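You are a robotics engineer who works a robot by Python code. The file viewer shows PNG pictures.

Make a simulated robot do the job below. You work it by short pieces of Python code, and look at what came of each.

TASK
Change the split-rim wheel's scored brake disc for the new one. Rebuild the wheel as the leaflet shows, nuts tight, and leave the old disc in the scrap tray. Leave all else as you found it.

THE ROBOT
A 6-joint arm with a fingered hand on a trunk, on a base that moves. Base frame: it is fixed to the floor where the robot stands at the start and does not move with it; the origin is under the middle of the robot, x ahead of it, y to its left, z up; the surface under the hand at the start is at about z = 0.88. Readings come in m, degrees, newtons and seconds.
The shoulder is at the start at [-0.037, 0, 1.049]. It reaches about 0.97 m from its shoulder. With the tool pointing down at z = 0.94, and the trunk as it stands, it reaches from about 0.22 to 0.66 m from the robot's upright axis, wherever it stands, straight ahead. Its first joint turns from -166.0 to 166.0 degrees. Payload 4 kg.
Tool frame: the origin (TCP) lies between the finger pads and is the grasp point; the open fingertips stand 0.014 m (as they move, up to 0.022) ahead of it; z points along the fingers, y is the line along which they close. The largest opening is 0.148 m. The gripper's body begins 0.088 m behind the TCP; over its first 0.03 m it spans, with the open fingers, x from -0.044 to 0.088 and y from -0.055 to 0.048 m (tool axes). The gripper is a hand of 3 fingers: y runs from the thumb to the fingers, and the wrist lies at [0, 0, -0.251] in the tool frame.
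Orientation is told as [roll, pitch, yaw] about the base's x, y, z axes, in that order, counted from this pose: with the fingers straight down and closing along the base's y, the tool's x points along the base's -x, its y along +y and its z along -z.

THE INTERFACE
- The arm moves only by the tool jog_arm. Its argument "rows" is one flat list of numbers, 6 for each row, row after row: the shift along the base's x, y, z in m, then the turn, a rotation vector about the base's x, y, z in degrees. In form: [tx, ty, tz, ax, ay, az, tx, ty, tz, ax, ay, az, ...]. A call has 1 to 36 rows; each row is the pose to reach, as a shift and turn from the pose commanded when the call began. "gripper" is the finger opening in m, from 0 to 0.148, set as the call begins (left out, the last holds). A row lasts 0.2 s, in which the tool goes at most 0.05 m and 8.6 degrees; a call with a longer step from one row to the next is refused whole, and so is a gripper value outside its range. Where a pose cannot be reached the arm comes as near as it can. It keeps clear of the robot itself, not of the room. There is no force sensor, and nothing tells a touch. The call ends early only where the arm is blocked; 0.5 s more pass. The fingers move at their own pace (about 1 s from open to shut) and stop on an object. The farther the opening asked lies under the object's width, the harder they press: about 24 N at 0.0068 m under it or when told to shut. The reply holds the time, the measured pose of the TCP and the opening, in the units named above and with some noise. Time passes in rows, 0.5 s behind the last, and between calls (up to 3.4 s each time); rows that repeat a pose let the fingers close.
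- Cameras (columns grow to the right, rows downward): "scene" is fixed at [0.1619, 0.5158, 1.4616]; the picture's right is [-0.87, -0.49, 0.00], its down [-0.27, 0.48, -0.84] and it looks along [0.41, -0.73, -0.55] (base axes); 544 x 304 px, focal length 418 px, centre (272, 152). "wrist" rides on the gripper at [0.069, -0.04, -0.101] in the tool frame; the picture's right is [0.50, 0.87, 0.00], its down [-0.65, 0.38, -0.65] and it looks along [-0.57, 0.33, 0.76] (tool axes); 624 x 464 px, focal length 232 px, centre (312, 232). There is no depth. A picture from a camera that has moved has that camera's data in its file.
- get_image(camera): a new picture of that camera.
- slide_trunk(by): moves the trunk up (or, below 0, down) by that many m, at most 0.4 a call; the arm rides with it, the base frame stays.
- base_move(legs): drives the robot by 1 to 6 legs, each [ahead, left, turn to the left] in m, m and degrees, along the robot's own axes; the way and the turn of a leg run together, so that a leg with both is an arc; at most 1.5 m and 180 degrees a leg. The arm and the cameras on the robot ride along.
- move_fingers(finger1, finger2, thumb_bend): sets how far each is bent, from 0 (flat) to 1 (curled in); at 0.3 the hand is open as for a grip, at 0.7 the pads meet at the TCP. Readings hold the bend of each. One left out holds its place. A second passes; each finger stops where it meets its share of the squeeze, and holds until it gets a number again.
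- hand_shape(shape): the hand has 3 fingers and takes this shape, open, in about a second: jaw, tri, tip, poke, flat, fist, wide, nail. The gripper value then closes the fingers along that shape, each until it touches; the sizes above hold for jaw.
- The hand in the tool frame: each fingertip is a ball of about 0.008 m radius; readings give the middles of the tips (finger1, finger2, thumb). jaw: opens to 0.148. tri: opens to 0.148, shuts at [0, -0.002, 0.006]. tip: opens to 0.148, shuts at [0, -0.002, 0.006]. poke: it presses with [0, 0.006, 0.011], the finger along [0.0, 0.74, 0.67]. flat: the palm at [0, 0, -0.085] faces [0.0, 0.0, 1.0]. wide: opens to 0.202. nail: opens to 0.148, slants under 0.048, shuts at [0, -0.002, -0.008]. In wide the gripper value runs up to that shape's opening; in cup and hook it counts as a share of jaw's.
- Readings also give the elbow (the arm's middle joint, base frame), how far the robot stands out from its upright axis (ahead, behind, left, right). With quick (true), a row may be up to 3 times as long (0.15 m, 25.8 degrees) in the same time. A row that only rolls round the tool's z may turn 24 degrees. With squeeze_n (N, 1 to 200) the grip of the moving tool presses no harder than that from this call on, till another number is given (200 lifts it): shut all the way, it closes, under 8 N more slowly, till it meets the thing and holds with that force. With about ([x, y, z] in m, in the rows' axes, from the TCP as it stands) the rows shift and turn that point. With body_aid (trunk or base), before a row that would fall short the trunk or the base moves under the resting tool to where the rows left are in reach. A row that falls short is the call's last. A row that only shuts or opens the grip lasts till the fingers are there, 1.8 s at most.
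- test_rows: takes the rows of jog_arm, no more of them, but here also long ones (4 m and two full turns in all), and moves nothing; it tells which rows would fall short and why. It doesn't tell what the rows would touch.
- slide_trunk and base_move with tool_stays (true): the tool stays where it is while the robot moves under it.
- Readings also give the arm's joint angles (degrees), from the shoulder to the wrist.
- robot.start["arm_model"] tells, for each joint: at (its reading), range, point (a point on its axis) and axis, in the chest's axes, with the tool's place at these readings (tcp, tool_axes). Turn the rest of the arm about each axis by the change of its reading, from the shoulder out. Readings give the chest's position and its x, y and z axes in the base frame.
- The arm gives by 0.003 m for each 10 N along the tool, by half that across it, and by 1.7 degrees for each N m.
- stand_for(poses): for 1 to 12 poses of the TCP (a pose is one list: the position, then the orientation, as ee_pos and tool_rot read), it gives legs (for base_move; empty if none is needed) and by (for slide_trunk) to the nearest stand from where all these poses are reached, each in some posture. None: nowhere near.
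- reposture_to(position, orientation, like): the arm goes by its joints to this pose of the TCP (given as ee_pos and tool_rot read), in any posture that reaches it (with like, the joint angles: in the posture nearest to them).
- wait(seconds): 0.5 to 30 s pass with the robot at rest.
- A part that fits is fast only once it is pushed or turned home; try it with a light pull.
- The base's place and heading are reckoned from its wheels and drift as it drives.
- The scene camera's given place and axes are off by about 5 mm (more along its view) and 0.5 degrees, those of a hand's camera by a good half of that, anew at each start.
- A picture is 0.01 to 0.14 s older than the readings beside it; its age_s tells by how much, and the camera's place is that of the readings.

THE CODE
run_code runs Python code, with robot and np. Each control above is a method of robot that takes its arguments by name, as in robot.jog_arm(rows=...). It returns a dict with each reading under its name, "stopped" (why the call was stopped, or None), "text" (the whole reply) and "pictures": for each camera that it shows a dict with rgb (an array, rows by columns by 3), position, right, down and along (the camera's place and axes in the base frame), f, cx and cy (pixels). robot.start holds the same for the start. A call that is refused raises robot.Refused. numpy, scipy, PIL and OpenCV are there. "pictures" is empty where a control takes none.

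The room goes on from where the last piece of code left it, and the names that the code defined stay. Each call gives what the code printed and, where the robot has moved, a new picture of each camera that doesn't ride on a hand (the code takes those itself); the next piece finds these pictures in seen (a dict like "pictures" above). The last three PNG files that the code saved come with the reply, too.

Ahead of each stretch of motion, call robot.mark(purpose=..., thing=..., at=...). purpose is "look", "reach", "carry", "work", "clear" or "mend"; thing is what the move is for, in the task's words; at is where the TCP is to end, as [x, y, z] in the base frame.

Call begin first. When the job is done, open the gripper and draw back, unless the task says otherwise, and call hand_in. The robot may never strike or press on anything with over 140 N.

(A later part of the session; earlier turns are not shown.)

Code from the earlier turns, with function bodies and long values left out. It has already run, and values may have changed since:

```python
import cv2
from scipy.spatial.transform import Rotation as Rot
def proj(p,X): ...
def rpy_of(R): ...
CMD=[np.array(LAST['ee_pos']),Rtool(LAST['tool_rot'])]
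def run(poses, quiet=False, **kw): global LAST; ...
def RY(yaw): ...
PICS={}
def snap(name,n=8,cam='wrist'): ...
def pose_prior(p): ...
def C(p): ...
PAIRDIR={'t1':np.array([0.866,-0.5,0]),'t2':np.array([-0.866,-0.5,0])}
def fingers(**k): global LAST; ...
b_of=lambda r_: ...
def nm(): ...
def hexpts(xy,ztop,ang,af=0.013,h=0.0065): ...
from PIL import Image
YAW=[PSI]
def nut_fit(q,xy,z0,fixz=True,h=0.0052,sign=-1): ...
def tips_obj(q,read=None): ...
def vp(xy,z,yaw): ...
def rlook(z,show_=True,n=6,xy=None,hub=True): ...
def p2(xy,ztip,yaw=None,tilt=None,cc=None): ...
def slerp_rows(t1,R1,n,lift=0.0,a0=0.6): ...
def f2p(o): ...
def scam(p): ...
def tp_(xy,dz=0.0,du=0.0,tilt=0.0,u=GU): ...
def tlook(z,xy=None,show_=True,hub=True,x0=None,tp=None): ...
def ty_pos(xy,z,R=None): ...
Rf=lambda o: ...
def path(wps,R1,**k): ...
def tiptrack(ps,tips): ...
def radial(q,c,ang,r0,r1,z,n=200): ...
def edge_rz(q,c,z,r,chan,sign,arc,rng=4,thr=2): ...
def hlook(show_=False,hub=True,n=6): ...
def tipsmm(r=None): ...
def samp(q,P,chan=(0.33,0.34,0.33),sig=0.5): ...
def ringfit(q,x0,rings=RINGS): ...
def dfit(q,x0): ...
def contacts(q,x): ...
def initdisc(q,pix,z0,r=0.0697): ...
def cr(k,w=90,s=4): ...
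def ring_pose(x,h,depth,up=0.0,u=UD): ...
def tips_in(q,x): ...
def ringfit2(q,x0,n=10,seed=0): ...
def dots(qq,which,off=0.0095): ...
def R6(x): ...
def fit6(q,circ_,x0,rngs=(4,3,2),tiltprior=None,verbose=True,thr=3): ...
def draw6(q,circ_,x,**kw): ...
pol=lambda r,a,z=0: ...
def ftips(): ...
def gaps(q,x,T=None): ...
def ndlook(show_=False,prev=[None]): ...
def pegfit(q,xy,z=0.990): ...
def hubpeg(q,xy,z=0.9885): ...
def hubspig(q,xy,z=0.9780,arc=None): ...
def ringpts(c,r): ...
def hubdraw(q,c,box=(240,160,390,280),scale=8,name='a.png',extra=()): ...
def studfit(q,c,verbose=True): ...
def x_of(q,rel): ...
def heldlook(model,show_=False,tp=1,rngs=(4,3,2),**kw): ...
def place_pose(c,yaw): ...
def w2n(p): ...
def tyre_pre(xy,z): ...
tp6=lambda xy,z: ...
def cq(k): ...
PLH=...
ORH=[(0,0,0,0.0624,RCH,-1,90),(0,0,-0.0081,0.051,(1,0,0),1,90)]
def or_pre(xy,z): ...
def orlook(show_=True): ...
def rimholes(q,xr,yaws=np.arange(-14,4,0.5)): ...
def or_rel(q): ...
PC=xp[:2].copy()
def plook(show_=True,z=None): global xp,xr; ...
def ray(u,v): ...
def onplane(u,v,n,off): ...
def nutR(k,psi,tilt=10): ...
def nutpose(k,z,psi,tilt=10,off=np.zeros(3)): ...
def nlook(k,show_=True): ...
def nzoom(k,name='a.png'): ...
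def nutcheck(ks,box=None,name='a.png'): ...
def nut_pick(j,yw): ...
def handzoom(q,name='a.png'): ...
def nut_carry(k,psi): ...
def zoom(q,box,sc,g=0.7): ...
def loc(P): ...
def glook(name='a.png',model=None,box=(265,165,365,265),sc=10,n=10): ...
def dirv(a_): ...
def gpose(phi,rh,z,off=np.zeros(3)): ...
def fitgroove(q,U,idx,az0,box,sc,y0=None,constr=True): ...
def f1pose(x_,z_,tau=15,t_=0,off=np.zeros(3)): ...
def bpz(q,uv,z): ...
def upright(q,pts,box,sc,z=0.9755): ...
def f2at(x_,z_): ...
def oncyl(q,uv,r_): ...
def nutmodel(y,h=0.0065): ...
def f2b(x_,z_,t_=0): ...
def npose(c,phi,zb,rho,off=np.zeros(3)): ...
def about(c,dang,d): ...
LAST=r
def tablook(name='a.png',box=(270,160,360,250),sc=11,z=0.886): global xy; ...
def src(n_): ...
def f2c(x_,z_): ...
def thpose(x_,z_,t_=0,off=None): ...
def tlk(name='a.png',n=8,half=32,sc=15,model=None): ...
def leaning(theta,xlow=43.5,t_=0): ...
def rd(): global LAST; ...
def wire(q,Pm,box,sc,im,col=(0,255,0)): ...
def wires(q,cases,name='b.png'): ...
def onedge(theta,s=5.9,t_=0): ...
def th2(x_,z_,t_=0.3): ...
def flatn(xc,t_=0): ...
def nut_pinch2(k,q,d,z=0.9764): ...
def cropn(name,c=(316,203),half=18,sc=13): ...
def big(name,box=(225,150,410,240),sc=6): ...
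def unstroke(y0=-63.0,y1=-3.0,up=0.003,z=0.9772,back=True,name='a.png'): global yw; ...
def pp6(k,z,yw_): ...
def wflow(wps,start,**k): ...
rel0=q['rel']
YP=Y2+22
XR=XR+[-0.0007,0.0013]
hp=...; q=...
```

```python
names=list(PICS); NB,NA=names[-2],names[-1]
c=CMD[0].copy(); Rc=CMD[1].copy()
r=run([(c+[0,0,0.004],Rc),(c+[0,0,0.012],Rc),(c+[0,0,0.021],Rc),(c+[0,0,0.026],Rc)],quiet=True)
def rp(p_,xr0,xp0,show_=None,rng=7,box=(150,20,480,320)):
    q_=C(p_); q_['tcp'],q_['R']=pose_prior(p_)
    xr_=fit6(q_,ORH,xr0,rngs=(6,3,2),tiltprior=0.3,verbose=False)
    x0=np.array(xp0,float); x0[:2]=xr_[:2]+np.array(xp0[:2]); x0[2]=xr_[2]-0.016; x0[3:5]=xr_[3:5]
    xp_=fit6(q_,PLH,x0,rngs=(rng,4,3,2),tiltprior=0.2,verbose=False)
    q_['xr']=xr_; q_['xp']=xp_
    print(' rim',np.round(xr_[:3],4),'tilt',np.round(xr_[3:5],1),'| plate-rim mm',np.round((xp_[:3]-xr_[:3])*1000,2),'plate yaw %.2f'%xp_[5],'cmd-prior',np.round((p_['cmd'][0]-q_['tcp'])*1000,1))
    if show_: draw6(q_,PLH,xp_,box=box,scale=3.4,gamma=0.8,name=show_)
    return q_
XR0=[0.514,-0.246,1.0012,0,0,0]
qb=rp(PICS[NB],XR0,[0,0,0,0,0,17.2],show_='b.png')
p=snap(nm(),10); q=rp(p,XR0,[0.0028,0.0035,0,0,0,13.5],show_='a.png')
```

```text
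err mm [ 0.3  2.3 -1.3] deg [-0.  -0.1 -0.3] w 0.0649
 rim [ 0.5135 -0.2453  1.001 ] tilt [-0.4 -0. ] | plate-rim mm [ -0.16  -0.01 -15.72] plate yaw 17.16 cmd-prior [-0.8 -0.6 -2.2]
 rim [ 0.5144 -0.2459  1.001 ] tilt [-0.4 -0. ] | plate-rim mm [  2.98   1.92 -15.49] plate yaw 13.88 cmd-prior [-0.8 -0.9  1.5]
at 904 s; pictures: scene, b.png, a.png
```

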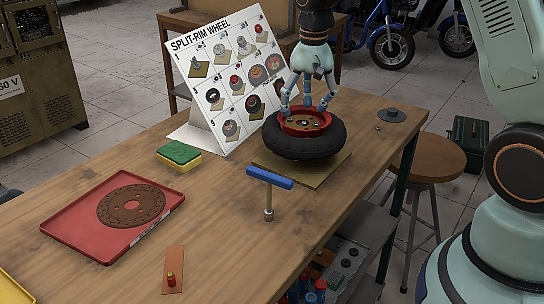

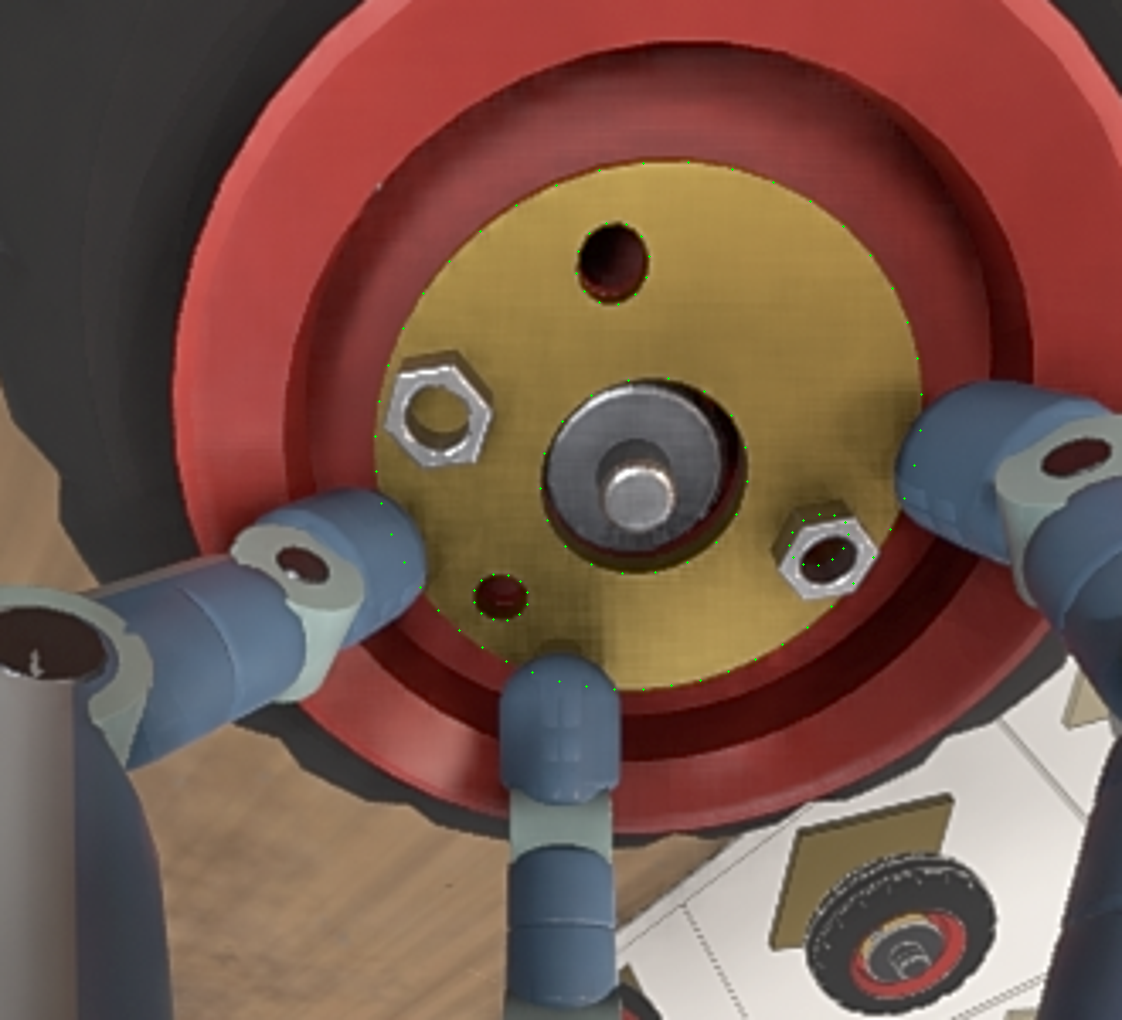

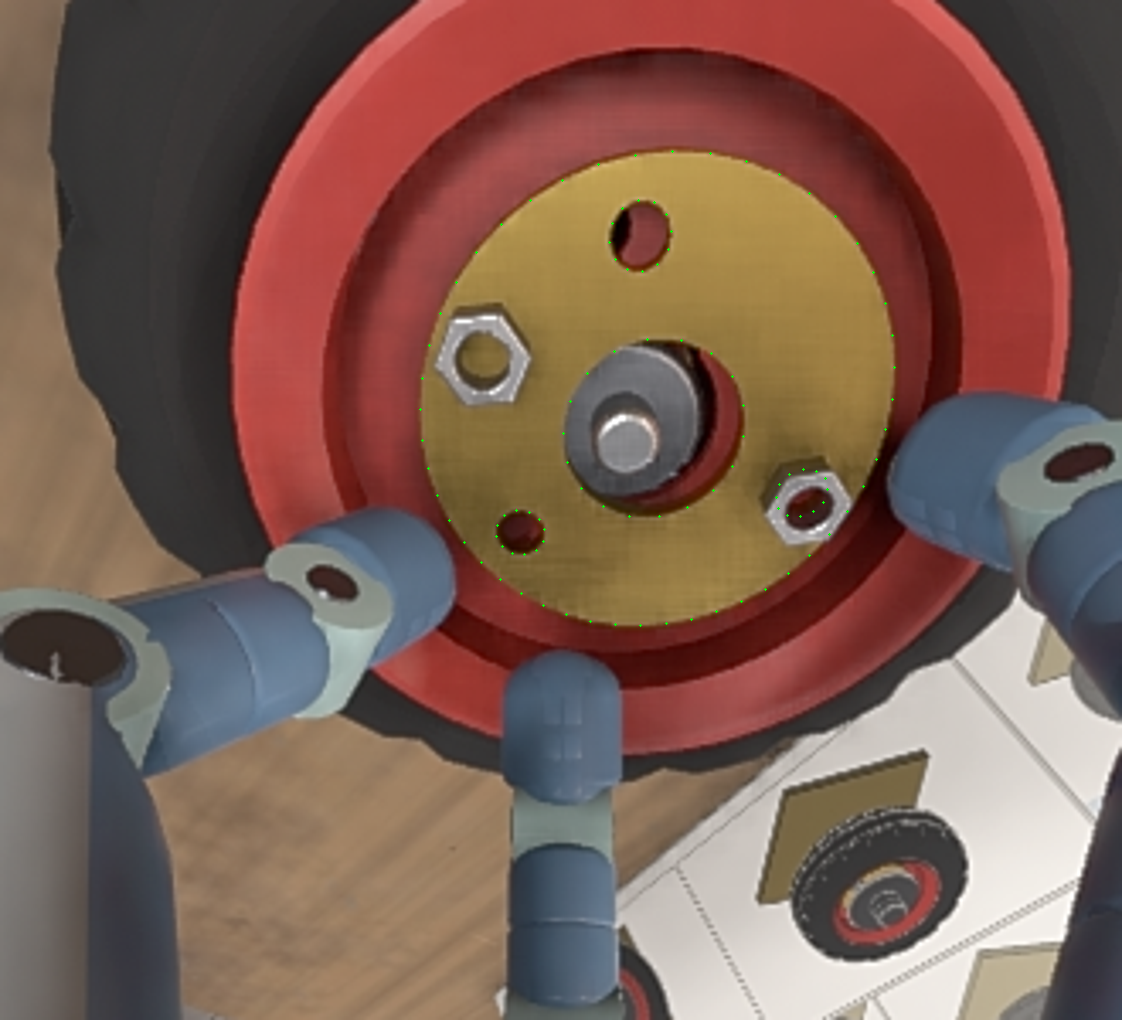

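```python
def holez(q_,yaw_rim,name='a.png',ks_=(2,0,1),sc=16,half=15,extra=None):
    xr_,xp_=q_['xr'],q_['xp']; ims=[]
    for k_ in ks_:
        ang={1:0,2:120,0:240}[k_]
        cp=xp_[:3]+R6(xp_)@(0.03*dirv(ang)); x2=xr_.copy(); x2[5]=yaw_rim
        cr=xr_[:3]+R6(x2)@(0.03*dirv(ang)+[0,0,xp_[2]-xr_[2]-0.0048])
        u=np.round(proj(q_,cp[None])[0]).astype(int); b=(u[0]-half,u[1]-half,u[0]+half,u[1]+half)
        im=zoom(q_,b,sc,g=0.55).copy()
        for c_,col,r_ in ((cp,(0,255,0),0.0046),(cr,(0,255,255),0.0046)):
            for w in (proj(q_,np.array(ringpts(c_,r_)))-b[:2])*sc: cv2.circle(im,tuple(np.round(w).astype(int)),2,col,-1)
        if k_!=0 and extra:
            for w in (proj(q_,np.array(ringpts(cp+[0,0,extra],0.0042)))-b[:2])*sc: cv2.circle(im,tuple(np.round(w).astype(int)),2,(255,0,255),-1)
        ims.append(im)
    return np.hstack(ims)
p=snap(nm(),24); q=rp(p,XR0,[0.003,0.002,0,0,0,13.9])
Image.fromarray(np.vstack([holez(qb,17.2,extra=0.0052),holez(q,17.2,extra=0.0052)])).save('a.png')
for q_ in (qb,q):
    xp_=q_['xp']
    for nm_,g_ in (('nut1',0.03*dirv(0)),('nut2',0.0305*dirv(177))):
        c_=xp_[:3]+R6(xp_)@g_
        xy,a_,y_=nut_fit(q_,c_[:2],c_[2]+0.0055)
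        print(nm_,'in plate mm',np.round((R6(xp_).T@(np.r_[xy,c_[2]]-xp_[:3]))[:2]*1000,2),'corner in plate %.1f'%((a_-xp_[5])%60))
```

```text
rim [ 0.5144 -0.2458  1.001 ] tilt [-0.4 -0. ] | plate-rim mm [  2.98   1.91 -15.48] plate yaw 13.85 cmd-prior [-0.8 -0.9  1.5]
  nut xy [ 0.5424 -0.2367] z 0.9909 corner 48.1 af 13.2 56 0.19
nut1 in plate mm [30.37 -0.3 ] corner in plate 30.9
  nut xy [ 0.4825 -0.2523] z 0.9907 corner 43.6 af 12.9 65 0.11
nut2 in plate mm [-31.5    2.44] corner in plate 26.4
  nut xy [ 0.5467 -0.2369] z 0.9910 corner 44.5 af 13.2 50 0.16
nut1 in plate mm [30.19 -0.23] corner in plate 30.7
  nut xy [ 0.4863 -0.2489] z 0.9910 corner 40.5 af 12.9 58 0.13
nut2 in plate mm [-31.4    2.67] corner in plate 26.6
at 904 s; pictures: a.png
```

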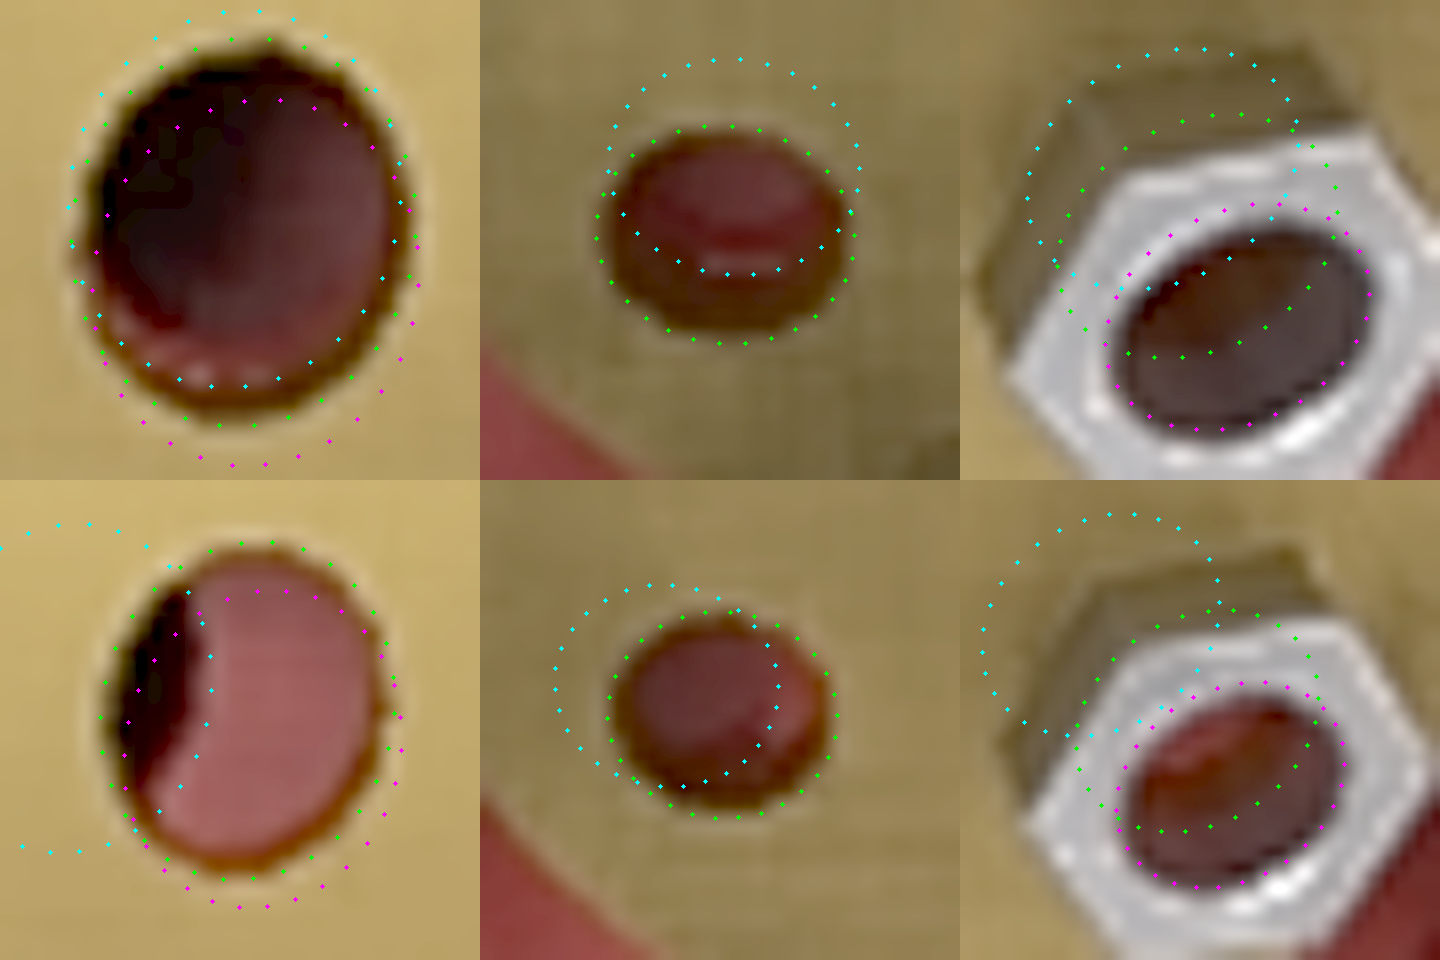

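```python
xr=q['xr'].copy(); xp=q['xp'].copy(); YR=17.4
h2=xp[:3]+R6(xp)@(0.03*dirv(120)); F1T=np.array([0.075*np.cos(np.radians(30)),0.0375,0.006]); yw=-100.0; R=RY(yw)
offp=np.array([-0.0003,0.0003,0.0])
t=h2+[0,0,0.015]-R@F1T+offp; print(h2,t)
robot.mark(purpose='mend',thing='gold plate',at=[float(v) for v in t-[0,0,0.009]])
c=CMD[0].copy()
ps=path([(np.r_[c[:2]+0.5*(t-c)[:2],1.028],0.5),(np.r_[t[:2],1.026],1.0),(t,1.0,0.008)],R,vmax=0.02,v0=0.008,v1=0.004,acc=0.008,rad=0.008)
print(len(ps)); r=run(ps,quiet=True,gripper=0.134); YAW[0]=yw; print(tipsmm(),LAST['bend'])
def rpl(name='a.png',box=(300,20,624,300),n=8,rng=5):
    global xr,xp
    p_=snap(nm(),n); q_=rp(p_,xr,np.r_[xp[:2]-xr[:2],0,0,0,xp[5]],show_=name,box=box,rng=rng); xr=q_['xr'].copy(); xp=q_['xp'].copy()
    T_=np.array([R6(xp).T@(q_['tcp']+q_['R']@np.array(t_)-xp[:3]) for t_ in LAST['fingertips']])*1000
    print('  tips in plate',np.round(T_,1).tolist()); q_['T']=T_
    print('  hole errors mm',[np.round(((xp[:3]+0.03*dirv(xp[5]+a_))-(xr[:3]+0.03*dirv(YR+a_)))[:2]*1000,1).tolist() for a_ in (0,120,240)])
    return q_
q=rpl()
```

```text
[ 0.49660354 -0.22230015  0.98534112] [ 0.44809447 -0.27945349  1.00634112]
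7
   err mm [ 1.1  1.2 -1. ] deg [-0.2 -0.3  0. ] w 0.1336
[[65.0, 37.3, 5.9], [-66.1, 38.2, 5.8], [0.0, -75.1, 6.3]] [0.34, 0.34, 0.34]
 rim [ 0.5151 -0.2454  1.0008] tilt [-0.3 -0. ] | plate-rim mm [  2.73   1.99 -15.49] plate yaw 13.64 cmd-prior [-1.2 -0.4  0.9]
  tips in plate [[-14.9, 26.1, 14.3], [-66.5, -94.4, 14.3], [-143.9, 11.5, 13.4]]
  hole errors mm [[3.3, 0.1], [4.1, 3.4], [0.8, 2.5]]
at 906 s; pictures: scene, a.png
```

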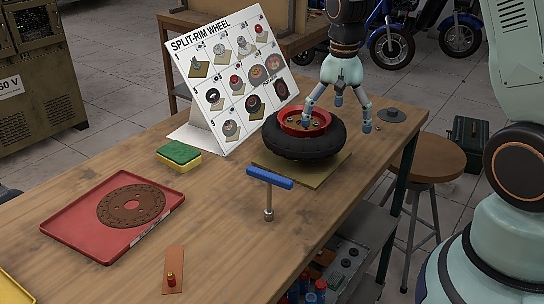

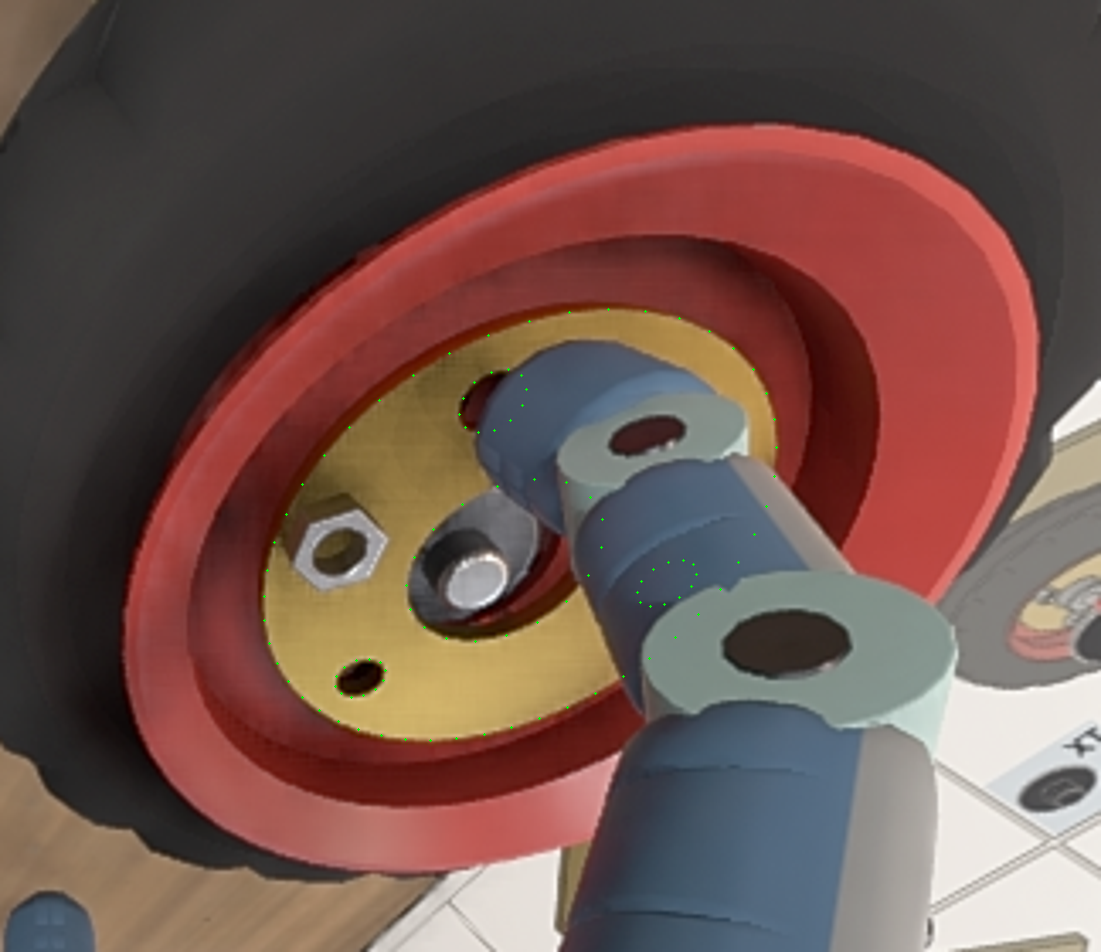

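```python
c=CMD[0].copy(); Rc=CMD[1].copy(); dv=np.array([-0.0041,-0.0032,0]); cz=c+[0,0,-0.0088]
r=run([(c+[0,0,-0.005],Rc),(c+[0,0,-0.0078],Rc),(cz,Rc),(cz+0.25*dv,Rc),(cz+0.5*dv,Rc),(cz+0.75*dv,Rc)],quiet=True); print(tipsmm(),LAST['bend'])
q=rpl()
```

```text
err mm [0.4 0.7 0.8] deg [-0.1 -0.3  0.1] w 0.135
[[66.6, 37.9, 6.1], [-66.1, 38.2, 5.8], [0.0, -75.1, 6.3]] [0.33, 0.34, 0.34]
 rim [ 0.5143 -0.2459  1.0018] tilt [ 0.  -0.1] | plate-rim mm [  2.78   1.96 -15.71] plate yaw 13.13 cmd-prior [-0.8  0.9 -0.7]
  tips in plate [[-17.2, 24.8, 6.4], [-68.9, -97.4, 6.5], [-147.3, 7.8, 5.5]]
  hole errors mm [[3.4, -0.2], [4.4, 3.5], [0.6, 2.5]]
at 907 s; pictures: scene, a.png
```

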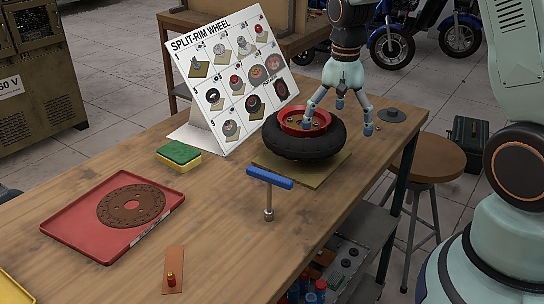

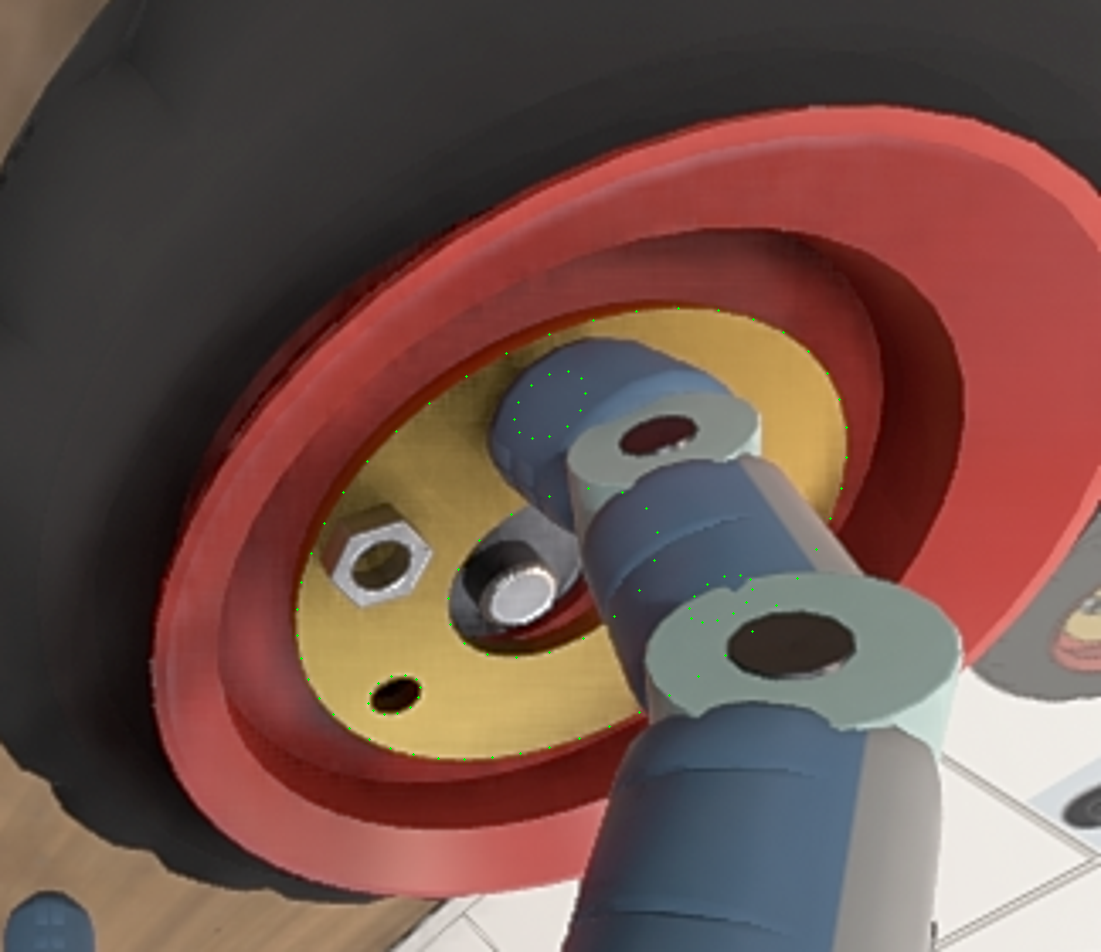

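```python
r=run([(cz+f_*dv+[0,0,-0.0003],Rc) for f_ in (1.0,1.2,1.4)],quiet=True); print(tipsmm(),LAST['bend'])
q=rpl(name=None,n=3)
q=rpl()
```

```text
err mm [ 0.9 -0.3  2.2] deg [-0.1 -0.3 -0. ] w 0.1341
[[63.8, 38.2, 5.7], [-66.1, 38.2, 5.8], [0.0, -75.1, 6.3]] [0.34, 0.34, 0.34]
 rim [ 0.5145 -0.2464  1.002 ] tilt [-0.  0.] | plate-rim mm [  2.21   1.82 -15.73] plate yaw 15.25 cmd-prior [-0.7  1.  -1.5]
  tips in plate [[-19.8, 21.8, 7.0], [-75.2, -95.7, 6.7], [-149.5, 12.4, 5.6]]
  hole errors mm [[2.5, 0.7], [3.0, 2.6], [1.1, 2.1]]
 rim [ 0.5145 -0.2464  1.002 ] tilt [-0.  0.] | plate-rim mm [  2.24   1.83 -15.77] plate yaw 15.34 cmd-prior [-0.7  1.  -1.5]
  tips in plate [[-19.8, 21.8, 7.0], [-75.4, -95.6, 6.6], [-149.5, 12.6, 5.6]]
  hole errors mm [[2.5, 0.8], [3.0, 2.6], [1.2, 2.1]]
at 908 s; pictures: scene, a.png
```

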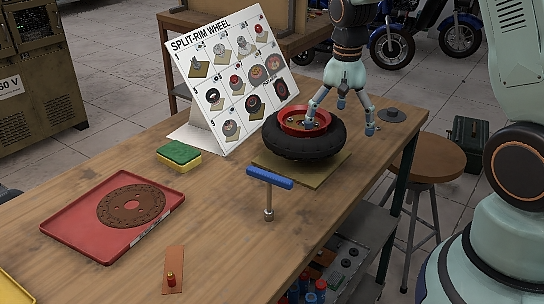

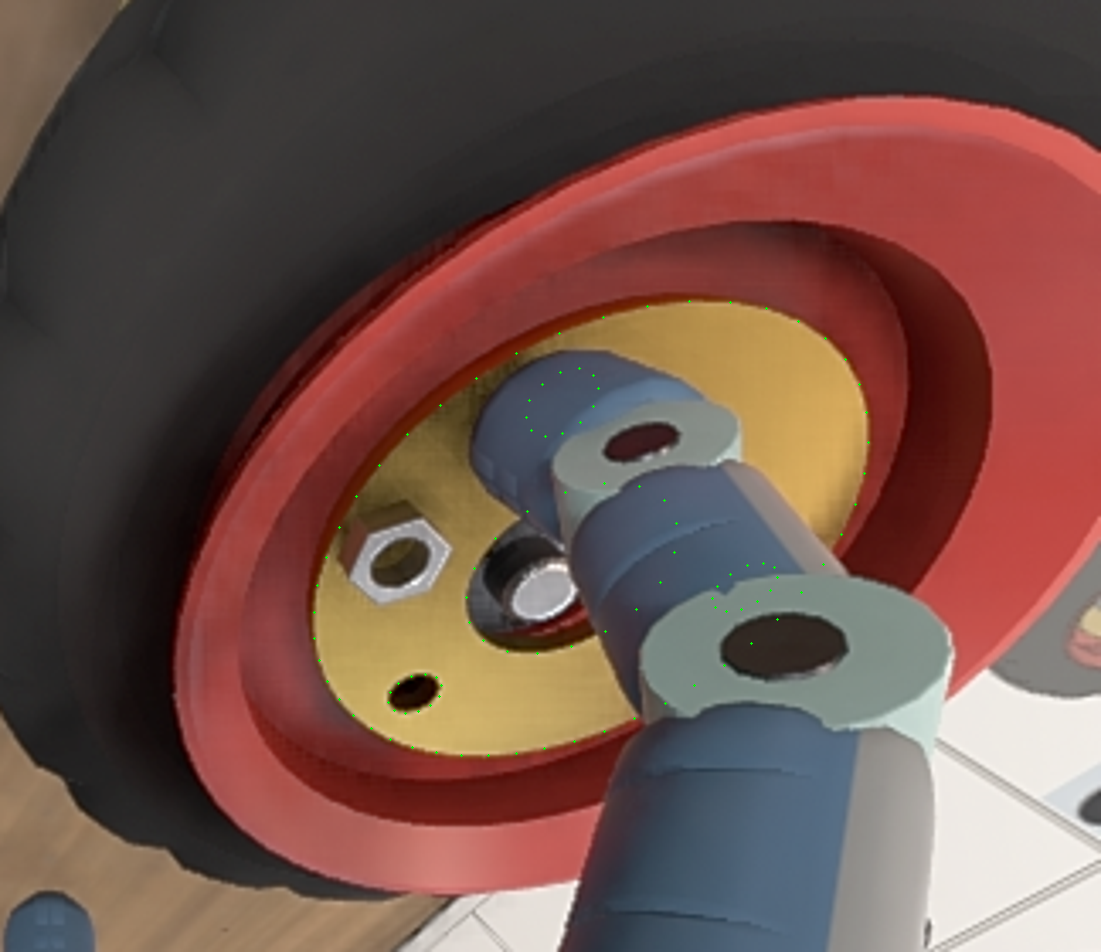

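```python
robot.mark(purpose='mend',thing='gold plate',at=[0.447,-0.30,0.987])
c=CMD[0].copy()
r=run([(c+[0,0,0.005],Rc),(c+[0,0,0.015],Rc),(c+[0,0,0.022],Rc)],quiet=True)
r=fingers(finger1=0.13,finger2=0.13,thumb_bend=0.13)
F1T=np.array(r['fingertips'][0]); print(F1T)
pc=xp[:3]+0.027*dirv(54); pc[2]=0.9856; yw=-106.0; R=RY(yw)
t=pc+[0,0,0.015]-R@F1T+np.array([-0.0005,0.0003,0]); print(t,CMD[0])
c=CMD[0].copy()
ps=path([(np.r_[t[:2],c[2]-0.008],1.0),(t,1.0,0.008)],R,vmax=0.02,v0=0.008,v1=0.004,acc=0.008,rad=0.008)
r=run(ps,quiet=True); YAW[0]=yw; print(tipsmm(),LAST['bend'])
q=rpl(box=(350,20,624,300),n=12)
Image.fromarray(holez(q,YR,ks_=(2,0))).save('b.png')
```

```text
err mm [ 0.  -1.5  1.1] deg [-0.3 -0.1  0. ] w 0.1341
  fingers None [0.15, 0.14, 0.12] [[86.4, 49.7, -4.0], [-86.8, 50.6, -4.2], [0.3, -98.0, -3.6]] [0.4424, -0.2853, 1.0207]
[ 0.0864  0.0497 -0.004 ]
[ 0.46048829 -0.29175299  0.9966    ] [ 0.44235447 -0.28393349  1.01924112]
   err mm [-1.4 -0.6  2.4] deg [-0.2  0.2 -0.2] w 0.16
[[88.0, 51.4, -5.0], [-88.2, 51.6, -4.3], [-0.2, -101.3, -5.0]] [0.13, 0.13, 0.06]
 rim [ 0.514  -0.2458  1.002 ] tilt [-0.1  0.1] | plate-rim mm [  2.16   1.78 -15.86] plate yaw 14.83 cmd-prior [ 1.1  1.4 -1.9]
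  tips in plate [[21.9, 16.0, 17.1], [-68.7, -135.1, 16.4], [-154.4, 19.1, 17.4]]
  hole errors mm [[2.5, 0.5], [3.1, 2.7], [0.9, 2.1]]
at 911 s; pictures: scene, a.png, b.png
```

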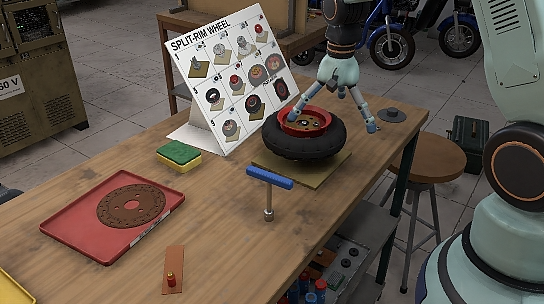

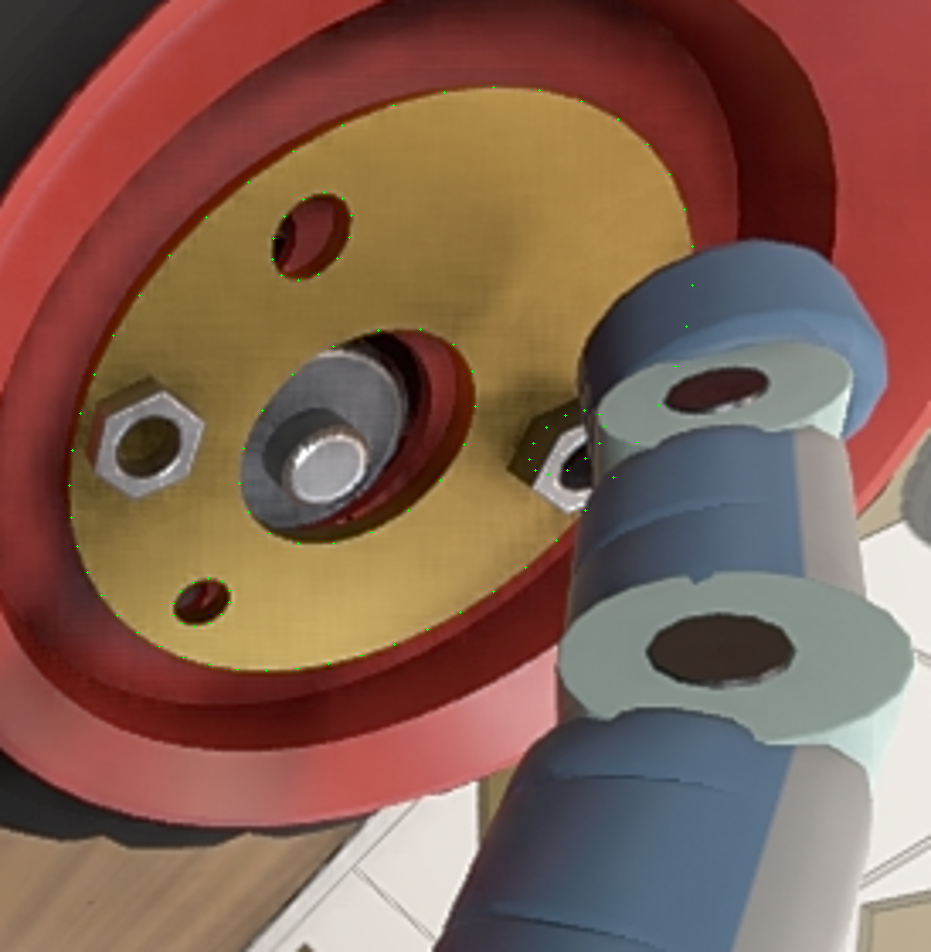

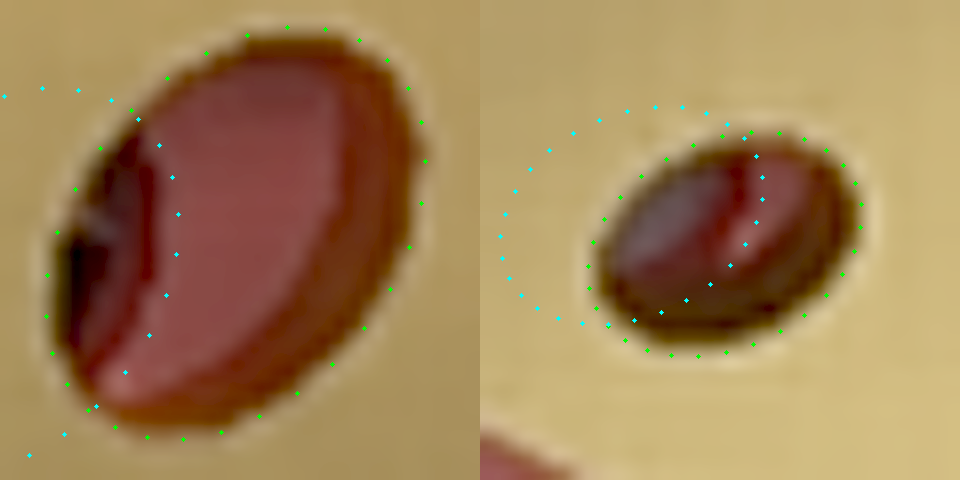

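```python
YR=17.6
d=R6(xp)@((np.array([-15,26,0])-q['T'][0]*[1,1,0])*1e-3); c=CMD[0].copy(); Rc=CMD[1].copy()
robot.mark(purpose='mend',thing='gold plate',at=[float(v) for v in c+d-[0.003,0.003,0.011]])
r=run([(c+0.2*d,Rc),(c+0.6*d+[0,0,-0.001],Rc),(c+0.92*d+[0,0,-0.003],Rc),(c+d+[0,0,-0.006],Rc)],quiet=True)
q=rpl(box=(350,20,624,300),n=6)
```

```text
err mm [-1.5  1.1 -0.2] deg [-0.2  0.1 -0.2] w 0.16
 rim [ 0.5142 -0.2451  1.001 ] tilt [-0.1  0.1] | plate-rim mm [  1.98   1.81 -15.81] plate yaw 14.72 cmd-prior [ 0.8 -0.2 -0.4]
  tips in plate [[-14.6, 26.7, 10.6], [-104.9, -124.6, 9.9], [-190.9, 29.4, 10.3]]
  hole errors mm [[2.4, 0.4], [3.0, 2.9], [0.5, 2.2]]
at 913 s; pictures: scene, a.png
```

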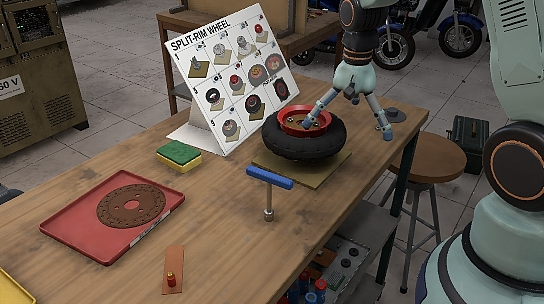

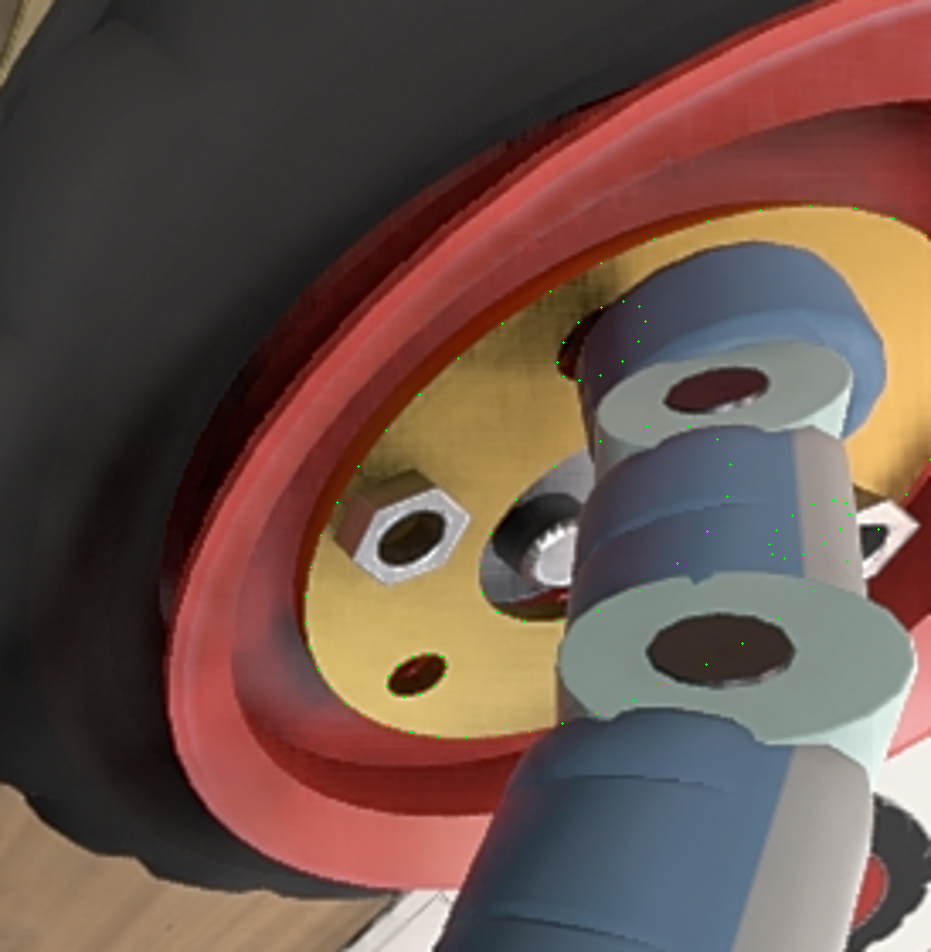

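```python
c=CMD[0].copy(); dv=np.array([-0.0030,-0.0028,0]); cz=c+[0,0,-0.0058]
r=run([(c+[0,0,-0.003],Rc),(c+[0,0,-0.005]+0.15*dv,Rc),(cz+0.4*dv,Rc),(cz+0.7*dv,Rc),(cz+1.0*dv,Rc)],quiet=True); print(tipsmm(),LAST['bend'])
q=rpl(name=None,n=3)
q=rpl(box=(350,20,624,300),n=6)
```

```text
err mm [ 0.3 -1.   1.8] deg [ 0.2 -0.2 -0.2] w 0.1592
[[87.2, 50.3, -3.6], [-88.2, 51.6, -4.3], [-0.2, -101.3, -5.0]] [0.14, 0.13, 0.05]
 rim [ 0.5148 -0.2467  1.002 ] tilt [-0.   0.1] | plate-rim mm [  0.38   0.92 -15.52] plate yaw 17.92 cmd-prior [-0.7  1.7 -1.8]
  tips in plate [[-15.6, 25.5, 4.3], [-112.9, -120.5, 4.1], [-190.1, 38.1, 4.6]]
  hole errors mm [[0.3, 1.1], [0.3, 0.8], [0.5, 0.9]]
 rim [ 0.5147 -0.2467  1.002 ] tilt [0.  0.1] | plate-rim mm [  0.16   0.59 -15.59] plate yaw 18.44 cmd-prior [-0.8  1.7 -1.9]
  tips in plate [[-14.9, 25.8, 4.4], [-113.6, -119.3, 4.2], [-189.4, 40.0, 4.6]]
  hole errors mm [[0.0, 1.0], [-0.1, 0.3], [0.6, 0.5]]
at 914 s; pictures: scene, a.png
```

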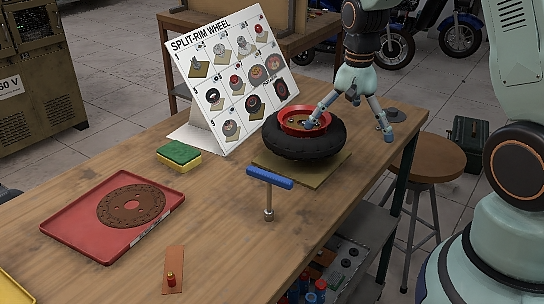

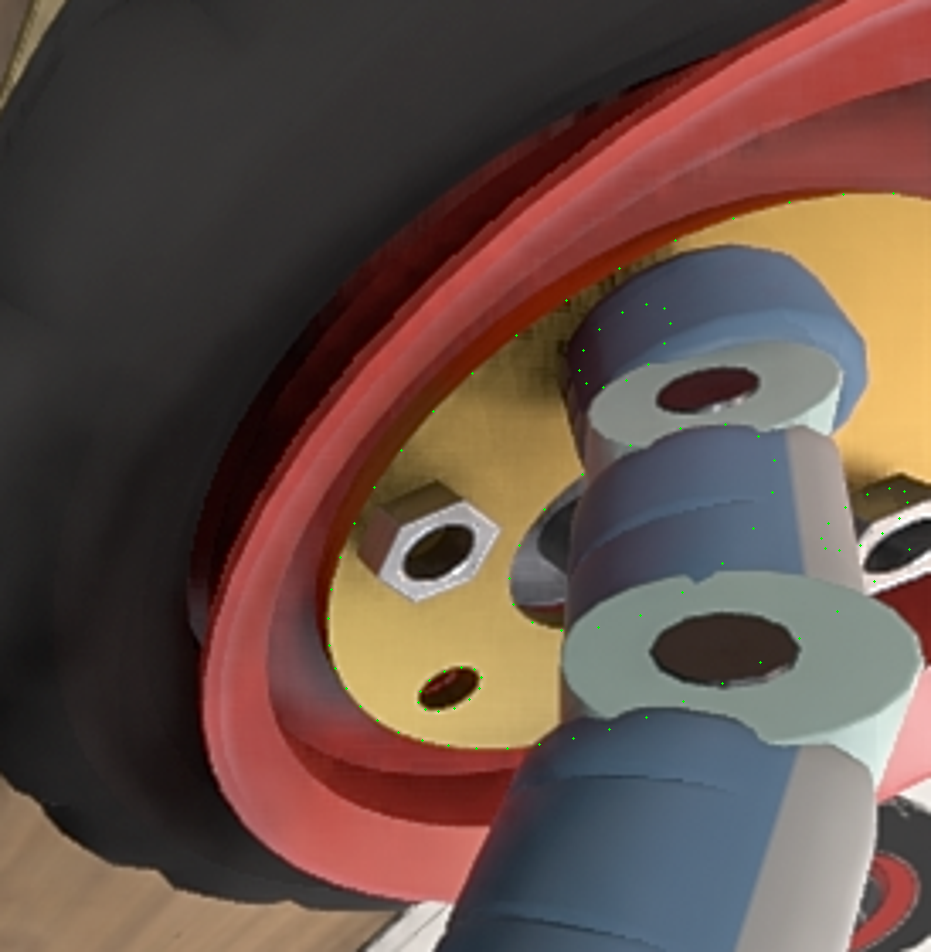

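```python
def vpose(az,r_,back,h,off=np.zeros(3),lean=6.0,rho=0.0095):
    e=dirv(az-90); R_=Rot.from_rotvec(np.radians(lean)*np.cross([0,0,1],e)).as_matrix()@RY(az-300)
    M=np.r_[PC[:2],PC[2]+h]+r_*dirv(az)-back*e
    return M-R_@(PAIRDIR['t1']*0.5*rho+[0,0,0.006])+off,R_
PC=np.array([0.5146,-0.2458,0.9857]); AZ2=175.3+18.4; offv=np.array([0.0,0.0003,0.0])
t,R=vpose(AZ2,0.0302,0.0135,0.021,offv); print(t,rpy_of(R))
robot.mark(purpose='mend',thing='nut',at=[float(v) for v in vpose(138.4,0.03,0.0094,0.0105)[0]])
c=CMD[0].copy(); Rc=CMD[1].copy()
r=run([(c+[0,0,0.004],Rc),(c+[0,0,0.014],Rc),(c+[0.004,0.002,0.028],Rc),(c+[0.014,0.006,0.038],Rc)],quiet=True)
ps=slerp_rows(t+[0,0,0.017],R,6,a0=1.0)
r=run(ps,quiet=True,gripper=0.003); YAW[0]=AZ2-300; print(tipsmm(),LAST['bend'])
if LAST['gripper_width']<0.012: r=run([(t+[0,0,0.008],R),(t,R)],quiet=True)
print(tipsmm())
q=rpl(box=(190,30,490,290),n=10)
Image.fromarray(holez(q,YR,ks_=(2,0,1),extra=0.0052)).save('b.png')
```

```text
[ 0.48942685 -0.26974856  1.01316363] [   3.00824726   -5.19377066 -106.43647113]
   err mm [-1.8 -0.4  2.2] deg [-0.1  0.1 -0.2] w 0.1644
   err mm [-0.7  0.2  2.8] deg [-0.  -0.1  0. ] w 0.11
[[53.2, 31.3, 6.1], [-50.5, 28.9, 6.4], [-0.9, -65.3, 5.4]] [0.41, 0.43, 0.39]
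[[53.2, 31.3, 6.1], [-50.5, 28.9, 6.4], [-0.9, -65.3, 5.4]]
 rim [ 0.5143 -0.246   1.0018] tilt [-0.2  0. ] | plate-rim mm [  0.53   0.5  -15.52] plate yaw 18.42 cmd-prior [ 0.4  0.7 -1.7]
  tips in plate [[23.5, 9.5, 36.4], [-37.4, -74.0, 45.1], [-86.7, 20.0, 36.7]]
  hole errors mm [[0.4, 0.9], [0.2, 0.2], [1.0, 0.4]]
at 918 s; pictures: scene, a.png, b.png
```

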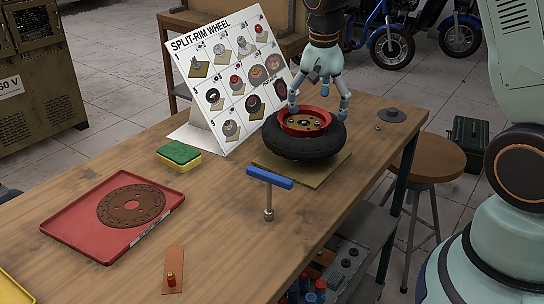

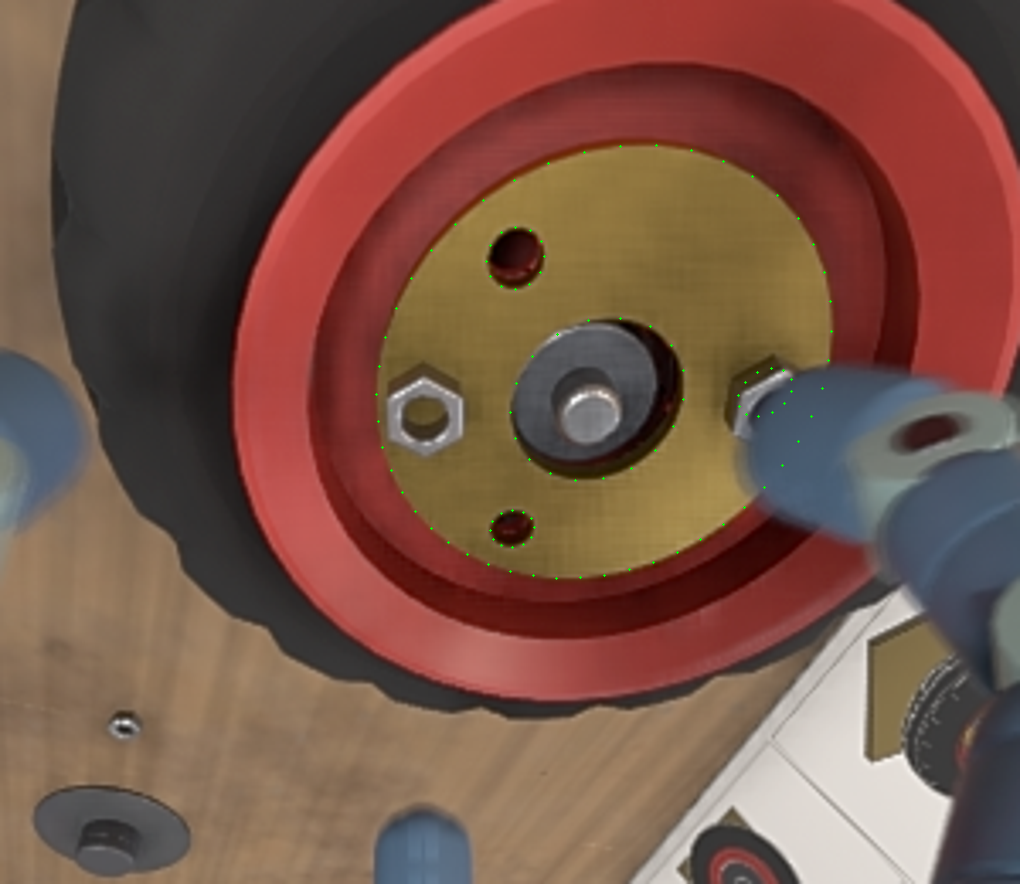

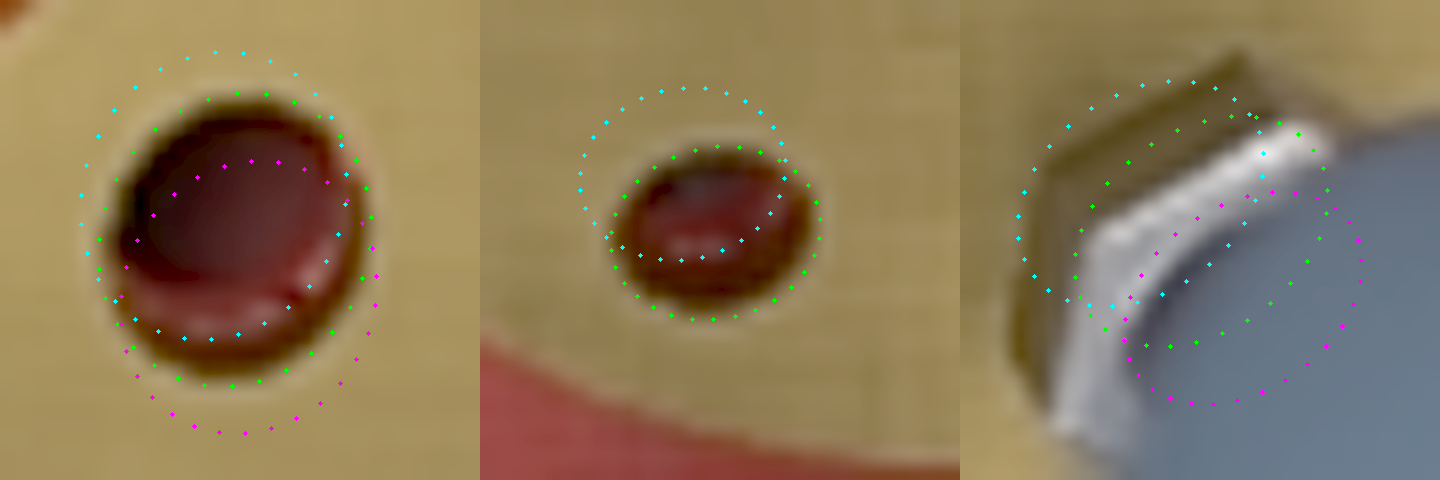

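```python
r=run([(t+[0,0,0.014],R),(t+[0,0,0.011],R),(t+[0,0,0.009],R)],quiet=True); print(tipsmm(),LAST['gripper_width'],LAST['shape'])
if LAST['gripper_width']<0.012: r=run([(t+[0,0,0.003],R),(t+[0,0,-0.003],R),(t+[0,0,-0.006],R)],quiet=True)
print(tipsmm())
def vlook(g,name='a.png',box=(240,110,400,270),n=8):
    q_=rpl(name=None,n=n); c_=xp[:3]+R6(xp)@np.r_[np.array(g)*1e-3,0]
    xy_,a2,y_=nut_fit(q_,c_[:2],c_[2]+0.0054); N_=(R6(xp).T@(np.r_[xy_,c_[2]]-xp[:3]))[:2]*1000; q_['N']=N_
    print('  nut in plate',np.round(N_,2),'r %.2f az %.1f'%(np.hypot(*N_),np.degrees(np.arctan2(N_[1],N_[0]))%360),'corner %.1f'%((a2-xp[5])%60),'to hole 2',np.round(30*dirv(120)[:2]-N_,2))
    sc=1000//(box[2]-box[0]); im=zoom(q_,box,sc,g=0.7).copy(); cp=xp[:3]+R6(xp)@(0.03*dirv(120))
    for P_,col in ((ringpts(cp,0.0046),(0,255,0)),(ringpts(cp+[0,0,0.0054],0.0042),(255,0,255)),(hexpts(xy_,c_[2]+0.0054,a2,h=0.0052)[:6],(0,255,255))):
        for w in (proj(q_,np.array(P_))-box[:2])*sc: cv2.circle(im,tuple(np.round(w).astype(int)),2,col,-1)
    Image.fromarray(im).save(name); return q_
q=vlook((-31.4,2.6))
```

```text
err mm [-0.5 -0.8  1.8] deg [-0.  -0.1  0. ] w 0.0147
[[9.9, 6.5, 6.5], [-13.5, 7.5, 5.7], [0.2, -16.2, 5.8]] 0.0147 tip
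[[9.9, 6.5, 6.5], [-13.5, 7.5, 5.7], [0.2, -16.2, 5.8]]
 rim [ 0.5143 -0.2461  1.0016] tilt [-0.2 -0.1] | plate-rim mm [  0.52   0.49 -15.44] plate yaw 18.33 cmd-prior [ 0.2  1.1 -1.5]
  tips in plate [[-21.3, -12.3, 30.6], [-33.7, -31.9, 33.5], [-45.5, -7.3, 30.9]]
  hole errors mm [[0.4, 0.8], [0.3, 0.2], [0.9, 0.4]]
  nut xy [ 0.4844 -0.2527] z 0.9914 corner 45.0 af 13.0 50 0.1
  nut in plate [-31.12   2.87] r 31.25 az 174.7 corner 26.7 to hole 2 [16.12 23.11]
at 921 s; pictures: scene, a.png
```

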